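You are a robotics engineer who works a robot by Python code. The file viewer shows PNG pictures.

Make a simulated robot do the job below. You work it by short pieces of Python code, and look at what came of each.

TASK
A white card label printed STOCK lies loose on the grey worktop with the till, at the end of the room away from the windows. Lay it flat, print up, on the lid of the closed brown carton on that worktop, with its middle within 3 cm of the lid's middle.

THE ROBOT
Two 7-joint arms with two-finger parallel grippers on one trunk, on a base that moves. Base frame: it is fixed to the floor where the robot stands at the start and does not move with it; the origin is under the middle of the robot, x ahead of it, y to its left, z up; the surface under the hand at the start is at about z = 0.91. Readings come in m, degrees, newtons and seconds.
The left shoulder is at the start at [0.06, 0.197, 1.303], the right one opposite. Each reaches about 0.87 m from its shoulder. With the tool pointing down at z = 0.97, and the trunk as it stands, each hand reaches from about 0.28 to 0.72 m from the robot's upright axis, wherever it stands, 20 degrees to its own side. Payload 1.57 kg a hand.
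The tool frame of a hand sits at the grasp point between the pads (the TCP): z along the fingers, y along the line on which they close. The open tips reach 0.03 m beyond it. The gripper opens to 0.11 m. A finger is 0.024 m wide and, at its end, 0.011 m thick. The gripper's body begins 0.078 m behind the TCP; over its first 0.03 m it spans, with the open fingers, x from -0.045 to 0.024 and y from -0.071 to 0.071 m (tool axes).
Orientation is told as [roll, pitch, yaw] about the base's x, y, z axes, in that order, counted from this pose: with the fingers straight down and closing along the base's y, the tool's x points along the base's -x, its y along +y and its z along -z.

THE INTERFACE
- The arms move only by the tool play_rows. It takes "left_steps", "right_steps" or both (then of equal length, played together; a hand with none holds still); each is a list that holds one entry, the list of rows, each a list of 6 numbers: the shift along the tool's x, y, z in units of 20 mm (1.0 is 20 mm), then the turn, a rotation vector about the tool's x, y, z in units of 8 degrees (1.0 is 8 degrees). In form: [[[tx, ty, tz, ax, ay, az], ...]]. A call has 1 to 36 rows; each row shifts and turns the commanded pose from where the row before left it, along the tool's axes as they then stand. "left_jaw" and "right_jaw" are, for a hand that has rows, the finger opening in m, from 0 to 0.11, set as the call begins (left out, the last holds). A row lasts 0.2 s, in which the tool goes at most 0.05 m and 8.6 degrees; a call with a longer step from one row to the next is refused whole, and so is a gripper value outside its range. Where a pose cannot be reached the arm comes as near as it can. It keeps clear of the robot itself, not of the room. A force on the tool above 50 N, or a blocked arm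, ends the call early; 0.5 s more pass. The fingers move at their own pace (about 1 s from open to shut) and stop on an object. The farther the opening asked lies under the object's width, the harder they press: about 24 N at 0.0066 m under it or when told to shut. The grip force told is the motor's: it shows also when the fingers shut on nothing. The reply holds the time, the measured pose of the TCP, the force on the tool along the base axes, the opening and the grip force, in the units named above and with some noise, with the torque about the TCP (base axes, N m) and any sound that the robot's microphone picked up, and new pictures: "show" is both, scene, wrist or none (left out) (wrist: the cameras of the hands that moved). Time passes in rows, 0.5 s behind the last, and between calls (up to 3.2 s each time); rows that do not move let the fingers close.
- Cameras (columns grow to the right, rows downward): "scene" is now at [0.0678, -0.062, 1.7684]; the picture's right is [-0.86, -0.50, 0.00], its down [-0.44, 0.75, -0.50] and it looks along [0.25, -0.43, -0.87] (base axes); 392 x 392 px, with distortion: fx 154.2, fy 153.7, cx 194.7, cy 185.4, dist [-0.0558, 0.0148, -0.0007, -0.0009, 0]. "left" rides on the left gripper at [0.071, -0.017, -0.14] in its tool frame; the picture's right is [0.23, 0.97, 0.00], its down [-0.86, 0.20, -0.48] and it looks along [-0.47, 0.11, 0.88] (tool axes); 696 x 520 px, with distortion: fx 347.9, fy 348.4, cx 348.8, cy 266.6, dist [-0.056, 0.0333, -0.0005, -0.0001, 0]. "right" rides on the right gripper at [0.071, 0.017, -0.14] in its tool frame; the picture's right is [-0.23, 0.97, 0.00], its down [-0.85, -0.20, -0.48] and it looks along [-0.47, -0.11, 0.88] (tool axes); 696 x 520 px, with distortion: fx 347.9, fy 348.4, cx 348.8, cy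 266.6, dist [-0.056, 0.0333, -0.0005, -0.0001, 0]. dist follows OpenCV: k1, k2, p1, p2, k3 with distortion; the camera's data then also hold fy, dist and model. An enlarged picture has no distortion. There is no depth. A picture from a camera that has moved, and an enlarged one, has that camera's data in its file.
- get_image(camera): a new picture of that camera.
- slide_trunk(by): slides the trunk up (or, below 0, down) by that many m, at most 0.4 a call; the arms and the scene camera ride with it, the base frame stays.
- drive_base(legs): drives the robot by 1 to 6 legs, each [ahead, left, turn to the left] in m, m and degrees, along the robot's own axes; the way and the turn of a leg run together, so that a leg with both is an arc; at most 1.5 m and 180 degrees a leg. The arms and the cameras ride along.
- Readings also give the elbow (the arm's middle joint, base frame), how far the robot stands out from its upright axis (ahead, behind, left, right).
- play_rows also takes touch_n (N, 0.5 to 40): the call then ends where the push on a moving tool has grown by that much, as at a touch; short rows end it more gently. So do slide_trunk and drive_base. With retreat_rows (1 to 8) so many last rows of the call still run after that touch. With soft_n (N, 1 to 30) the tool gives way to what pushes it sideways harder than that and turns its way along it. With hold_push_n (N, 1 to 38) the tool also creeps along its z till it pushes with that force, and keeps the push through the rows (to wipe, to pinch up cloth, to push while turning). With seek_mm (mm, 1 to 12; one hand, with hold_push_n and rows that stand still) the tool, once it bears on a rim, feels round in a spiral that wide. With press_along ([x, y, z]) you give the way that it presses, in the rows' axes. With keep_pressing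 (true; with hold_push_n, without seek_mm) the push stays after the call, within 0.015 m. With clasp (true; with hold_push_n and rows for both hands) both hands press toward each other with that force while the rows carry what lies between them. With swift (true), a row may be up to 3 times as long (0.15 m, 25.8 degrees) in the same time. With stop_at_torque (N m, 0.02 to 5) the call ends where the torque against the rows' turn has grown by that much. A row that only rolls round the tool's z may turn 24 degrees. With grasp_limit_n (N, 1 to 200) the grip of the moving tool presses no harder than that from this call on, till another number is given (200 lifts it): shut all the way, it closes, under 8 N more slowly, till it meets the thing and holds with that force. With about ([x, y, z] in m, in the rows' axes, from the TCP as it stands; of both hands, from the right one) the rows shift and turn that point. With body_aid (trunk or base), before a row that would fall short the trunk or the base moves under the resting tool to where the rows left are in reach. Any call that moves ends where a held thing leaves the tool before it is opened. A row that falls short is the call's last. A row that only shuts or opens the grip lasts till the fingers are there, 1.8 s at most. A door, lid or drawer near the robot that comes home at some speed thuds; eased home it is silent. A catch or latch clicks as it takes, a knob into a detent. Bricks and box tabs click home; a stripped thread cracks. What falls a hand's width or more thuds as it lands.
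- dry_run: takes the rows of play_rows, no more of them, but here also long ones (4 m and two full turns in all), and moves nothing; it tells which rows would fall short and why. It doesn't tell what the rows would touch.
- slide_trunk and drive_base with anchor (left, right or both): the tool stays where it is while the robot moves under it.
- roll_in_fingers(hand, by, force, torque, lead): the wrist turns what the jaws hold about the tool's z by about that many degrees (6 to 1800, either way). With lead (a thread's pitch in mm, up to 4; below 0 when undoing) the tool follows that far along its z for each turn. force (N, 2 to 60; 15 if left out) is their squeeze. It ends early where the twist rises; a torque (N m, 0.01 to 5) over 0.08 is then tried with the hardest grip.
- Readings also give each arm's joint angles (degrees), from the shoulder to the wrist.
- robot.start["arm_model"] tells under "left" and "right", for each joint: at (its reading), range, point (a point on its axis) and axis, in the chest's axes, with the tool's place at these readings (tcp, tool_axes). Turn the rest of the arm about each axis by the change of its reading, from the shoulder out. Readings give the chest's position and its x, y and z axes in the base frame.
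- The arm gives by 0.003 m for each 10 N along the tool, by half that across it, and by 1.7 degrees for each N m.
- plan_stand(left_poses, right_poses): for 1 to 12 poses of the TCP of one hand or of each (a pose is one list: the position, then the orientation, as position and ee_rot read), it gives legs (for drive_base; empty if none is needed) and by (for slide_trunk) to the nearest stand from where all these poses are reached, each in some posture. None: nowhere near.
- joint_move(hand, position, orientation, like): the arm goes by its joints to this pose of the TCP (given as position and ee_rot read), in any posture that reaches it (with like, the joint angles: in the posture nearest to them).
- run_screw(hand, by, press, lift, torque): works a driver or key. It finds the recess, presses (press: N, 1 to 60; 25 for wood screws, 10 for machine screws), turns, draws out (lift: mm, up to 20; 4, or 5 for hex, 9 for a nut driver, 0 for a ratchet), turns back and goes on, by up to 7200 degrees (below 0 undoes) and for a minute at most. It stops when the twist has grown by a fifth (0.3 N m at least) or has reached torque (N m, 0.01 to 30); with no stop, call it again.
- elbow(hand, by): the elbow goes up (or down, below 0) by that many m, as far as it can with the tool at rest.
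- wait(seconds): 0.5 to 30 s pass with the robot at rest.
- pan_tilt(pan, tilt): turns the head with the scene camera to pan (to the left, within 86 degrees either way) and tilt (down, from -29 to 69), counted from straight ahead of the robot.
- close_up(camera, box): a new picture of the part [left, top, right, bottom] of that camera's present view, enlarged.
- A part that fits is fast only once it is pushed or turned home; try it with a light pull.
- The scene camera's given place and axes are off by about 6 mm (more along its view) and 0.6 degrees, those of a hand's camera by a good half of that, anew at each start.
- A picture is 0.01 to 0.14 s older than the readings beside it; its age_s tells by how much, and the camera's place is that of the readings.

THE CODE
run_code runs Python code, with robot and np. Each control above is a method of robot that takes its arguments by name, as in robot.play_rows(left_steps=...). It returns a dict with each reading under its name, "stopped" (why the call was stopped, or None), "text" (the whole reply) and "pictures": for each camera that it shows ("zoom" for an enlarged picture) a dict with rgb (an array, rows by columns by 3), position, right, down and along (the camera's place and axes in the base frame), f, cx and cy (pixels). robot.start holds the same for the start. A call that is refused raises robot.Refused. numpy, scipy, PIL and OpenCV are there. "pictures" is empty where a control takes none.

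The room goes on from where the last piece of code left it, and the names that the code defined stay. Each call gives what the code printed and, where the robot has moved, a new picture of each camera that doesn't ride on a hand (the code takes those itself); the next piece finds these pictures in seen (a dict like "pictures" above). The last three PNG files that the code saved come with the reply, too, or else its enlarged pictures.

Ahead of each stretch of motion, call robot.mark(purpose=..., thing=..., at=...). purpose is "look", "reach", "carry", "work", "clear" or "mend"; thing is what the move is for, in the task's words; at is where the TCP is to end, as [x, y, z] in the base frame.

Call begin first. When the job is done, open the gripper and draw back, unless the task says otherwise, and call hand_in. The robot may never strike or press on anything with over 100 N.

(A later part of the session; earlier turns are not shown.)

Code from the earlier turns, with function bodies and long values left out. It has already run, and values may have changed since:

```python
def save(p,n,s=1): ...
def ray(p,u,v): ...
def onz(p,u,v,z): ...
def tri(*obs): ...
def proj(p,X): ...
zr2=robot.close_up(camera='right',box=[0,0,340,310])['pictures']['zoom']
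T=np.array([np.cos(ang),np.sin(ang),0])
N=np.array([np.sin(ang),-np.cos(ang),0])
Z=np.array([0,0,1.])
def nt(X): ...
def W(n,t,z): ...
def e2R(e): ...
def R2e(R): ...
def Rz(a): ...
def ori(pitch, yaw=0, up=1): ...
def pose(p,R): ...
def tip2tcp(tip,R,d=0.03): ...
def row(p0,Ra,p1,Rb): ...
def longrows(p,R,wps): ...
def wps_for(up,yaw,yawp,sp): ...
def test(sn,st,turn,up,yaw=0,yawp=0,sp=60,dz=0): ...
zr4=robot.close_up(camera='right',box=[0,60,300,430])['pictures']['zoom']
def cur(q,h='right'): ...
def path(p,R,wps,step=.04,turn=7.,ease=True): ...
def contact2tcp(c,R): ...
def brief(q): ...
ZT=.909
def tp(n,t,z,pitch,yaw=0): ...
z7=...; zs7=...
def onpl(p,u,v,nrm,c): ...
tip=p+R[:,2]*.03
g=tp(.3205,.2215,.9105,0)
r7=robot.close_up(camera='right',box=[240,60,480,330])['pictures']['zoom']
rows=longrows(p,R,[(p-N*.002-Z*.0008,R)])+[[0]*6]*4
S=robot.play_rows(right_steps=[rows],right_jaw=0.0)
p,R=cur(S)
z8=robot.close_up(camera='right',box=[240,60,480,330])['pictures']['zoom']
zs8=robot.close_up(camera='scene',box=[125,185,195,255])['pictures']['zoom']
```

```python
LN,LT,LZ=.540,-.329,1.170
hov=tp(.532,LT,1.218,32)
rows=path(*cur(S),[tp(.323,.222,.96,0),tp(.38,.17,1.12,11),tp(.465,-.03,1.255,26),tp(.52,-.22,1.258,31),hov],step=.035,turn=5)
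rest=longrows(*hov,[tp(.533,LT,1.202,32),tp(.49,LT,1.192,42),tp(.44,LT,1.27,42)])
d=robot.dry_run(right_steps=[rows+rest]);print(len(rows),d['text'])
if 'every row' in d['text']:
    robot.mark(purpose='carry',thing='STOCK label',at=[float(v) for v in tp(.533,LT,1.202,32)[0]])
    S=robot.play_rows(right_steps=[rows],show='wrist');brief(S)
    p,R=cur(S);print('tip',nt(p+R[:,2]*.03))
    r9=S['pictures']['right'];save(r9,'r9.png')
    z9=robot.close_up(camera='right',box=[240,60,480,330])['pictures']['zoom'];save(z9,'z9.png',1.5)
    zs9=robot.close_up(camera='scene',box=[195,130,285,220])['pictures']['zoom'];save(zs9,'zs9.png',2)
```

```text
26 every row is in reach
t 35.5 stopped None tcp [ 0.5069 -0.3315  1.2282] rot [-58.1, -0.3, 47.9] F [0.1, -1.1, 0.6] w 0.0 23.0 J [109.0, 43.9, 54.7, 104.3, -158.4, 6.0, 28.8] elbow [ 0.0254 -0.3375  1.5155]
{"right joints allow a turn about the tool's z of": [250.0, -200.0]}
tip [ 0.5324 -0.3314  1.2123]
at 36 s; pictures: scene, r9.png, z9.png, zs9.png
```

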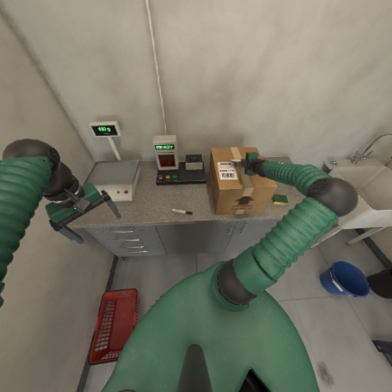

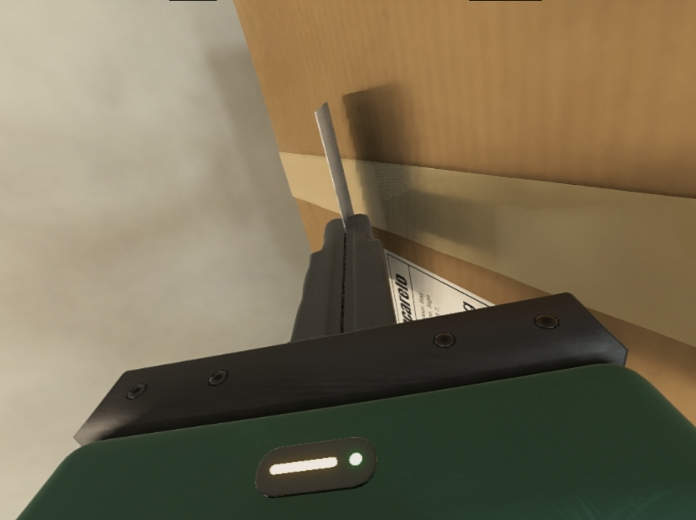

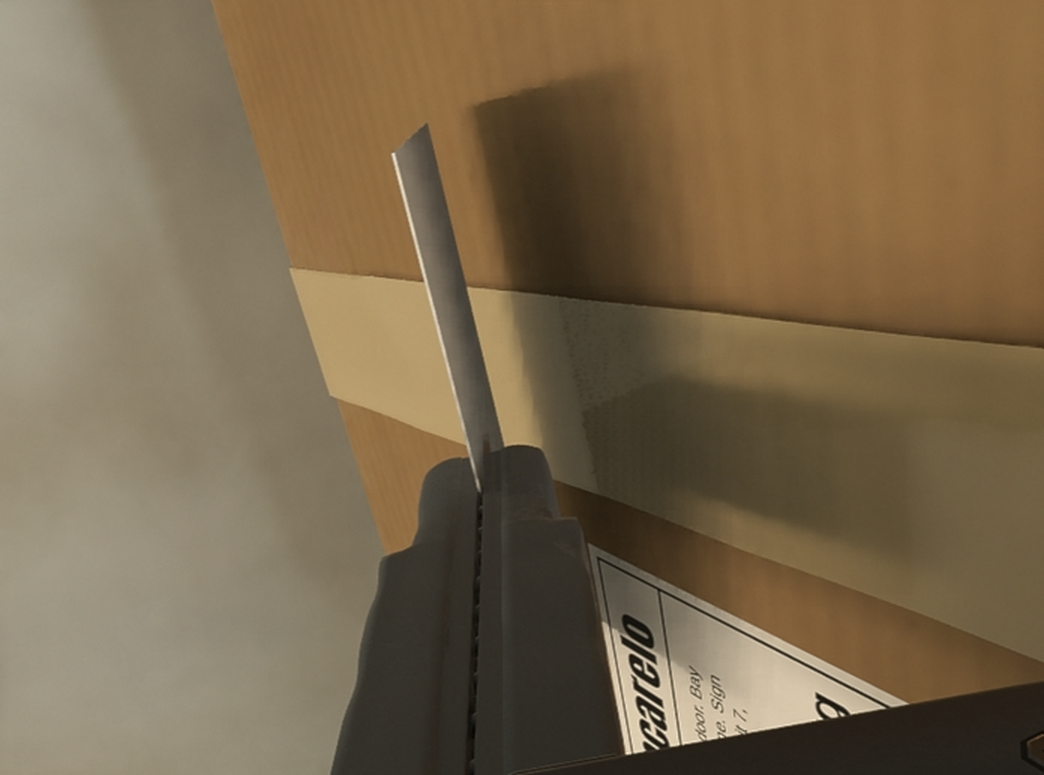

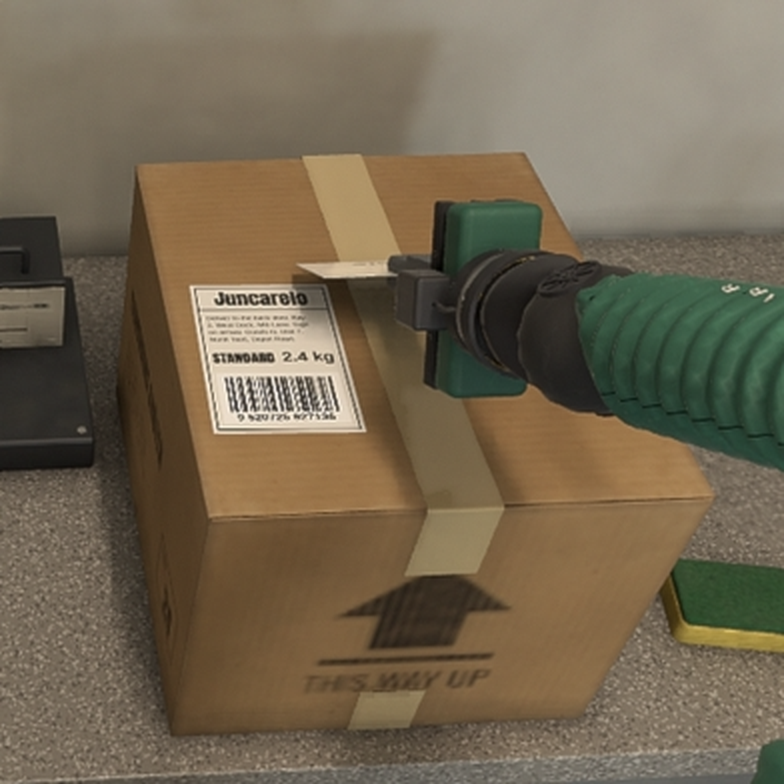

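```python
X,e=tri((z9,588/1.5,543/1.5),(zr2,215/1.5,283/1.5),(zr4,171/1.5,571/1.5));print('label corner',nt(X),e)
X,e=tri((z9,330/1.5,396/1.5),(zr2,122/1.5,620/1.5),(zr4,114/1.5,723/1.5));print('tape far',nt(X),e)
for zz in(1.167,1.17,1.173):
    print(zz,[nt(onz(z9,a/1.5,b/1.5,zz)) for a,b in((289,267),(330,396),(1044,348),(1044,662),(588,543))])
p,R=cur(S)
print('card corners',[nt(onpl(z9,a/1.5,b/1.5,T,p@T-.0635)) for a,b in((392,154),(427,123))])
print(proj(zs9,r9['position'])*2,nt(r9['position']))
```

```text
label corner [ 0.5714 -0.2913  1.1672] [0.0025, 0.0011, 0.0015]
tape far [ 0.7321 -0.3078  1.1664] [0.003, 0.001, 0.0021]
1.167 [array([ 0.7378, -0.357 ,  1.167 ]), array([ 0.739 , -0.3074,  1.167 ]), array([ 0.4546, -0.3551,  1.167 ]), array([ 0.4531, -0.3053,  1.167 ]), array([ 0.5763, -0.2902,  1.167 ])]
1.17 [array([ 0.7289, -0.3581,  1.17  ]), array([ 0.7301, -0.3098,  1.17  ]), array([ 0.4527, -0.3563,  1.17  ]), array([ 0.4513, -0.3078,  1.17  ]), array([ 0.5715, -0.293 ,  1.17  ])]
1.173 [array([ 0.7201, -0.3593,  1.173 ]), array([ 0.7212, -0.3122,  1.173 ]), array([ 0.4508, -0.3576,  1.173 ]), array([ 0.4494, -0.3102,  1.173 ]), array([ 0.5666, -0.2958,  1.173 ])]
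card corners [array([ 0.5402, -0.395 ,  1.2107]), array([ 0.6086, -0.395 ,  1.1666])]
[633.3003 337.338 ] [ 0.378  -0.405   1.2891]
at 36 s; pictures: none, as the robot has not moved
```

```python
p,R=cur(S)
rows=longrows(p,R,[(p-Z*d+T*d*.1+N*d*.1,R) for d in(.004,.008,.0105,.012)])
S=robot.play_rows(right_steps=[rows],touch_n=3);brief(S)
p,R=cur(S);tip=p+R[:,2]*.03;print('tip',nt(tip))
za=robot.close_up(camera='right',box=[240,60,480,330])['pictures']['zoom'];save(za,'za.png')
if 1.196<tip[2]<1.205:
    n0,t0_,z0=nt(tip)
    w=[(tip2tcp(W(n0-a,t0_,z0+(1.192-z0)*b),R),R) for a,b in((0,0),(0,0),(.002,.1),(.006,.35),(.011,.65),(.016,.9),(.021,1),(.026,1),(.032,1),(.038,1),(.044,1))]
    robot.mark(purpose='clear',thing='STOCK label',at=[float(v) for v in w[-1][0]])
    S=robot.play_rows(right_steps=[longrows(p,R,w)],right_jaw=.016);brief(S)
    p,R=cur(S);tip=p+R[:,2]*.03;print('tip',nt(tip))
    zb=robot.close_up(camera='right',box=[240,60,480,330])['pictures']['zoom'];save(zb,'zb.png',1.5)
    zsb=robot.close_up(camera='scene',box=[195,130,285,220])['pictures']['zoom'];save(zsb,'zsb.png',2)
```

```text
t 36.7 stopped None tcp [ 0.5068 -0.3312  1.2162] rot [-58.1, -0.3, 47.9] F [0.8, -0.8, 0.1] w 0.0 22.2 J [109.9, 46.8, 56.7, 104.7, -151.4, 8.2, 19.4] elbow [ 0.0266 -0.347   1.4985]
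{"right joints allow a turn about the tool's z of": [250.0, -200.0]}
tip [ 0.5323 -0.3312  1.2003]
t 39.6 stopped None tcp [ 0.4626 -0.3301  1.2113] rot [-58.0, -0.2, 47.9] F [0.7, -0.9, -0.1] w 0.0157 0.0 J [121.6, 49.2, 66.2, 114.6, -148.3, 12.9, 10.9] elbow [-0.0175 -0.3698  1.4945]
{"right joints allow a turn about the tool's z of": [260.0, -200.0]}
tip [ 0.488  -0.33    1.1954]
at 40 s; pictures: scene, za.png, zb.png, zsb.png
```

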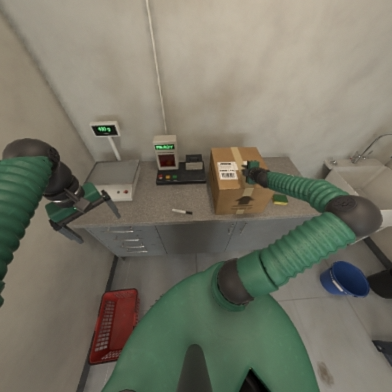

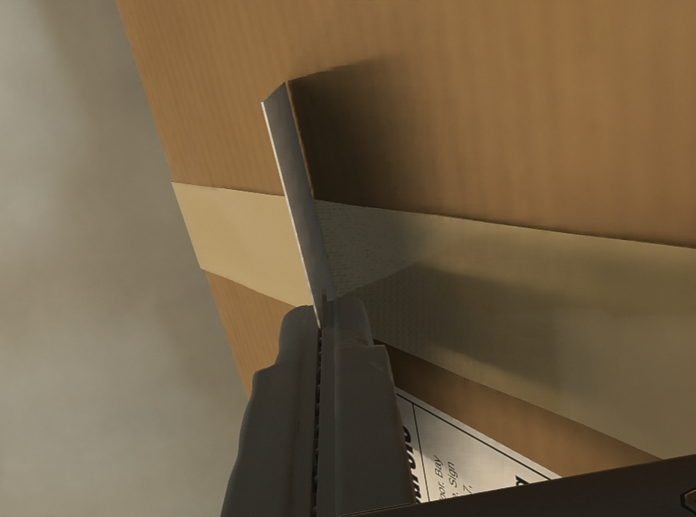

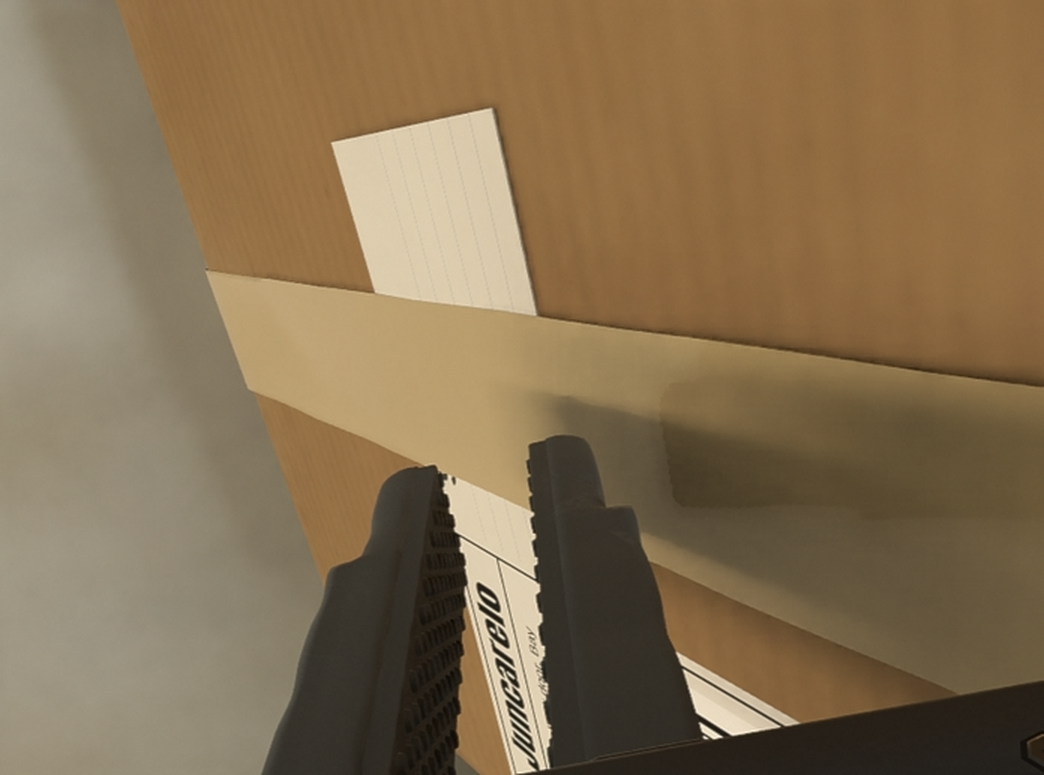

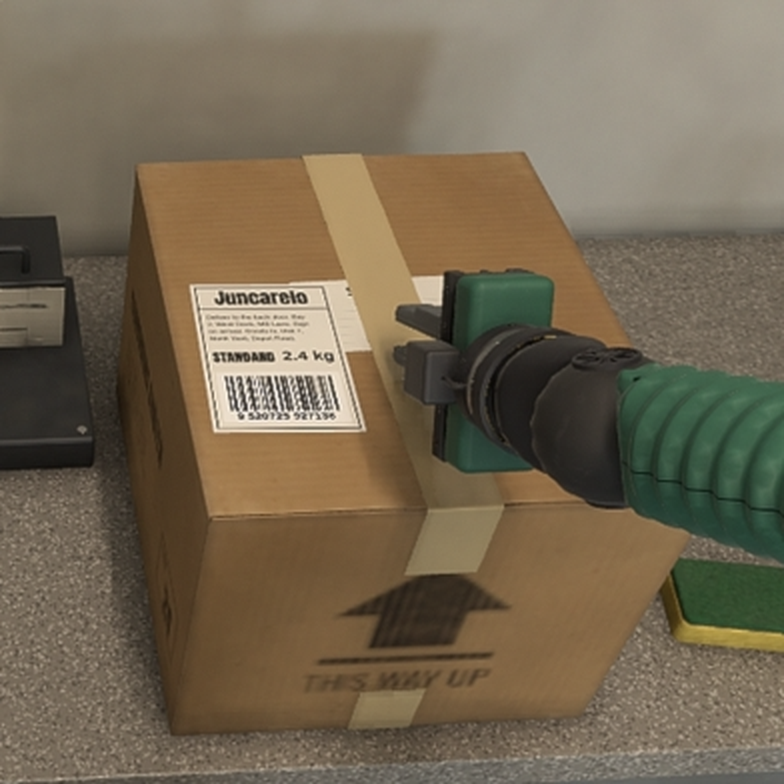

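```python
cc=np.array([nt(onz(zb,a/1.5,b/1.5,1.169)) for a,b in((331,142),(492,108))]);print(cc)
mid=cc.mean(0)+[0,.0635,0];print(mid)
if np.hypot(mid[0]-LN,mid[1]-LT)<.015:
    p,R=cur(S)
    e=tp(.42,LT,1.31,36)
    a1=[(p-N*.004+Z*.008,R),(p-N*.012+Z*.028,R),(p-N*.024+Z*.052,R)]
    rows1=longrows(p,R,a1);rows2=path(*a1[-1],[e],step=.025,turn=4)
    d=robot.dry_run(right_steps=[rows1+rows2]);print(d['text'])
    if 'every row' in d['text']:
        robot.mark(purpose='clear',thing='STOCK label',at=[float(v) for v in e[0]])
        S=robot.play_rows(right_steps=[rows1+rows2],right_jaw=.04,show='wrist');brief(S)
        rc=S['pictures']['right'];save(rc,'rc.png')
        zsc=robot.close_up(camera='scene',box=[195,130,285,220])['pictures']['zoom'];save(zsc,'zsc.png',2)
```

```text
[[ 0.5789 -0.3918  1.169 ]
 [ 0.5034 -0.3926  1.169 ]]
[ 0.5412 -0.3287  1.169 ]
every row is in reach
t 43.9 stopped None tcp [ 0.3941 -0.3292  1.3276] rot [-53.8, -0.1, 48.1] F [-0.4, -0.9, 0.1] w 0.0402 0.0 J [121.2, 102.1, 131.5, 117.3, -110.3, 84.9, -63.8] elbow [-0.0064 -0.4329  1.2596]
{"right joints allow a turn about the tool's z of": [240.0, -110.0]}
at 44 s; pictures: scene, rc.png, zsc.png
```

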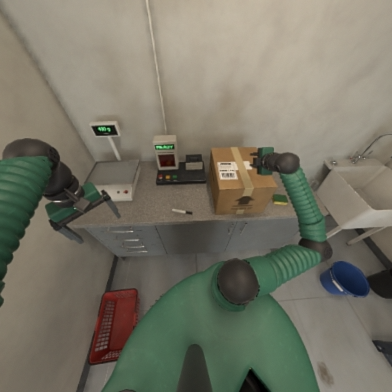

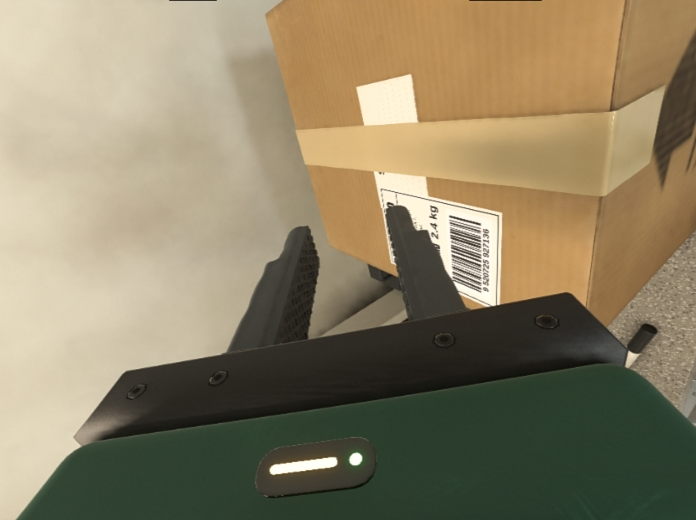

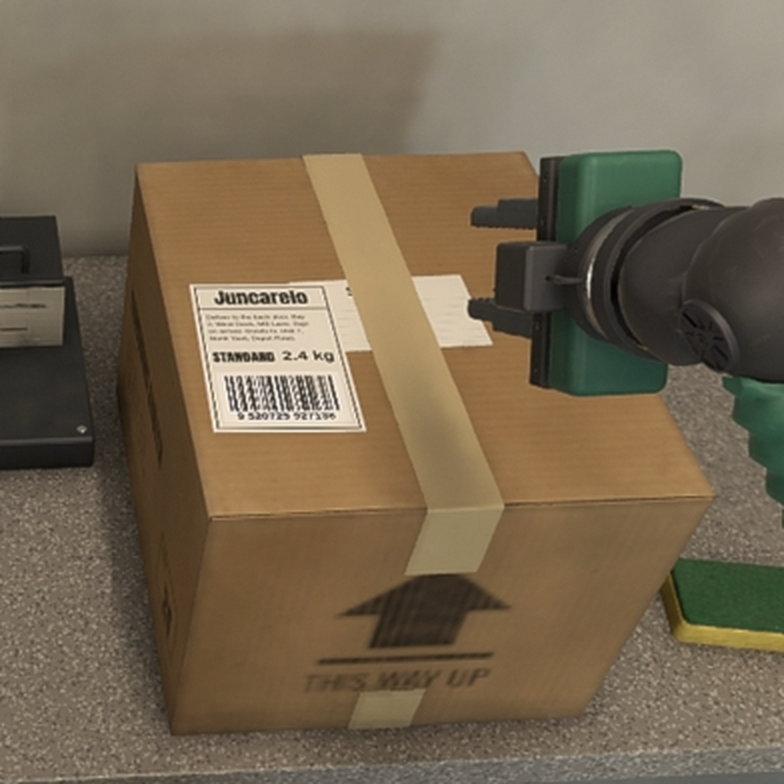

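```python
c=np.array([nt(onz(zsc,a/2,b/2,1.17)) for a,b in((290,282),(459,275),(492,345))])
L=np.array([nt(onz(zsc,a/2,b/2,1.17)) for a,b in((135,163),(524,152),(714,495),(210,517))])
print(c,L,sep='\n');print('card mid',(c[0]+c[2])/2,'lid mid',L.mean(0),'off',np.linalg.norm((c[0]+c[2])/2-L.mean(0)))
zf=robot.close_up(camera='scene',box=[80,110,220,250])['pictures']['zoom'];save(zf,'zf.png',2)
```

```text
[[ 0.5789 -0.2705  1.17  ]
 [ 0.5797 -0.3963  1.17  ]
 [ 0.503  -0.397   1.17  ]]
[[ 0.7346 -0.1762  1.17  ]
 [ 0.7317 -0.4952  1.17  ]
 [ 0.358  -0.4927  1.17  ]
 [ 0.358  -0.1749  1.17  ]]
card mid [ 0.5409 -0.3338  1.17  ] lid mid [ 0.5456 -0.3347  1.17  ] off 0.00473290831248906
at 44 s; pictures: zf.png
```

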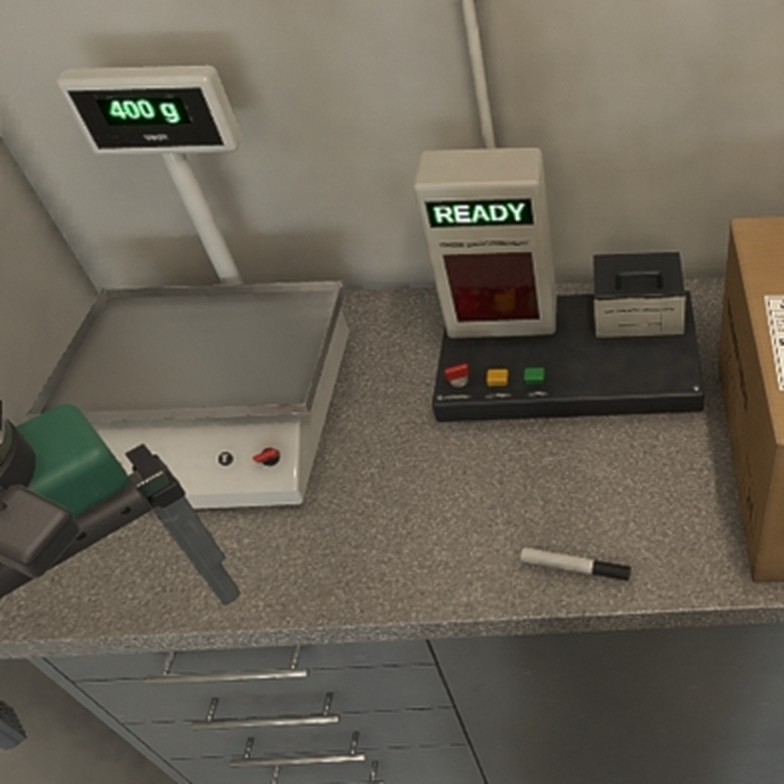

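Request:
hand_in()

```text
Handed in.
```

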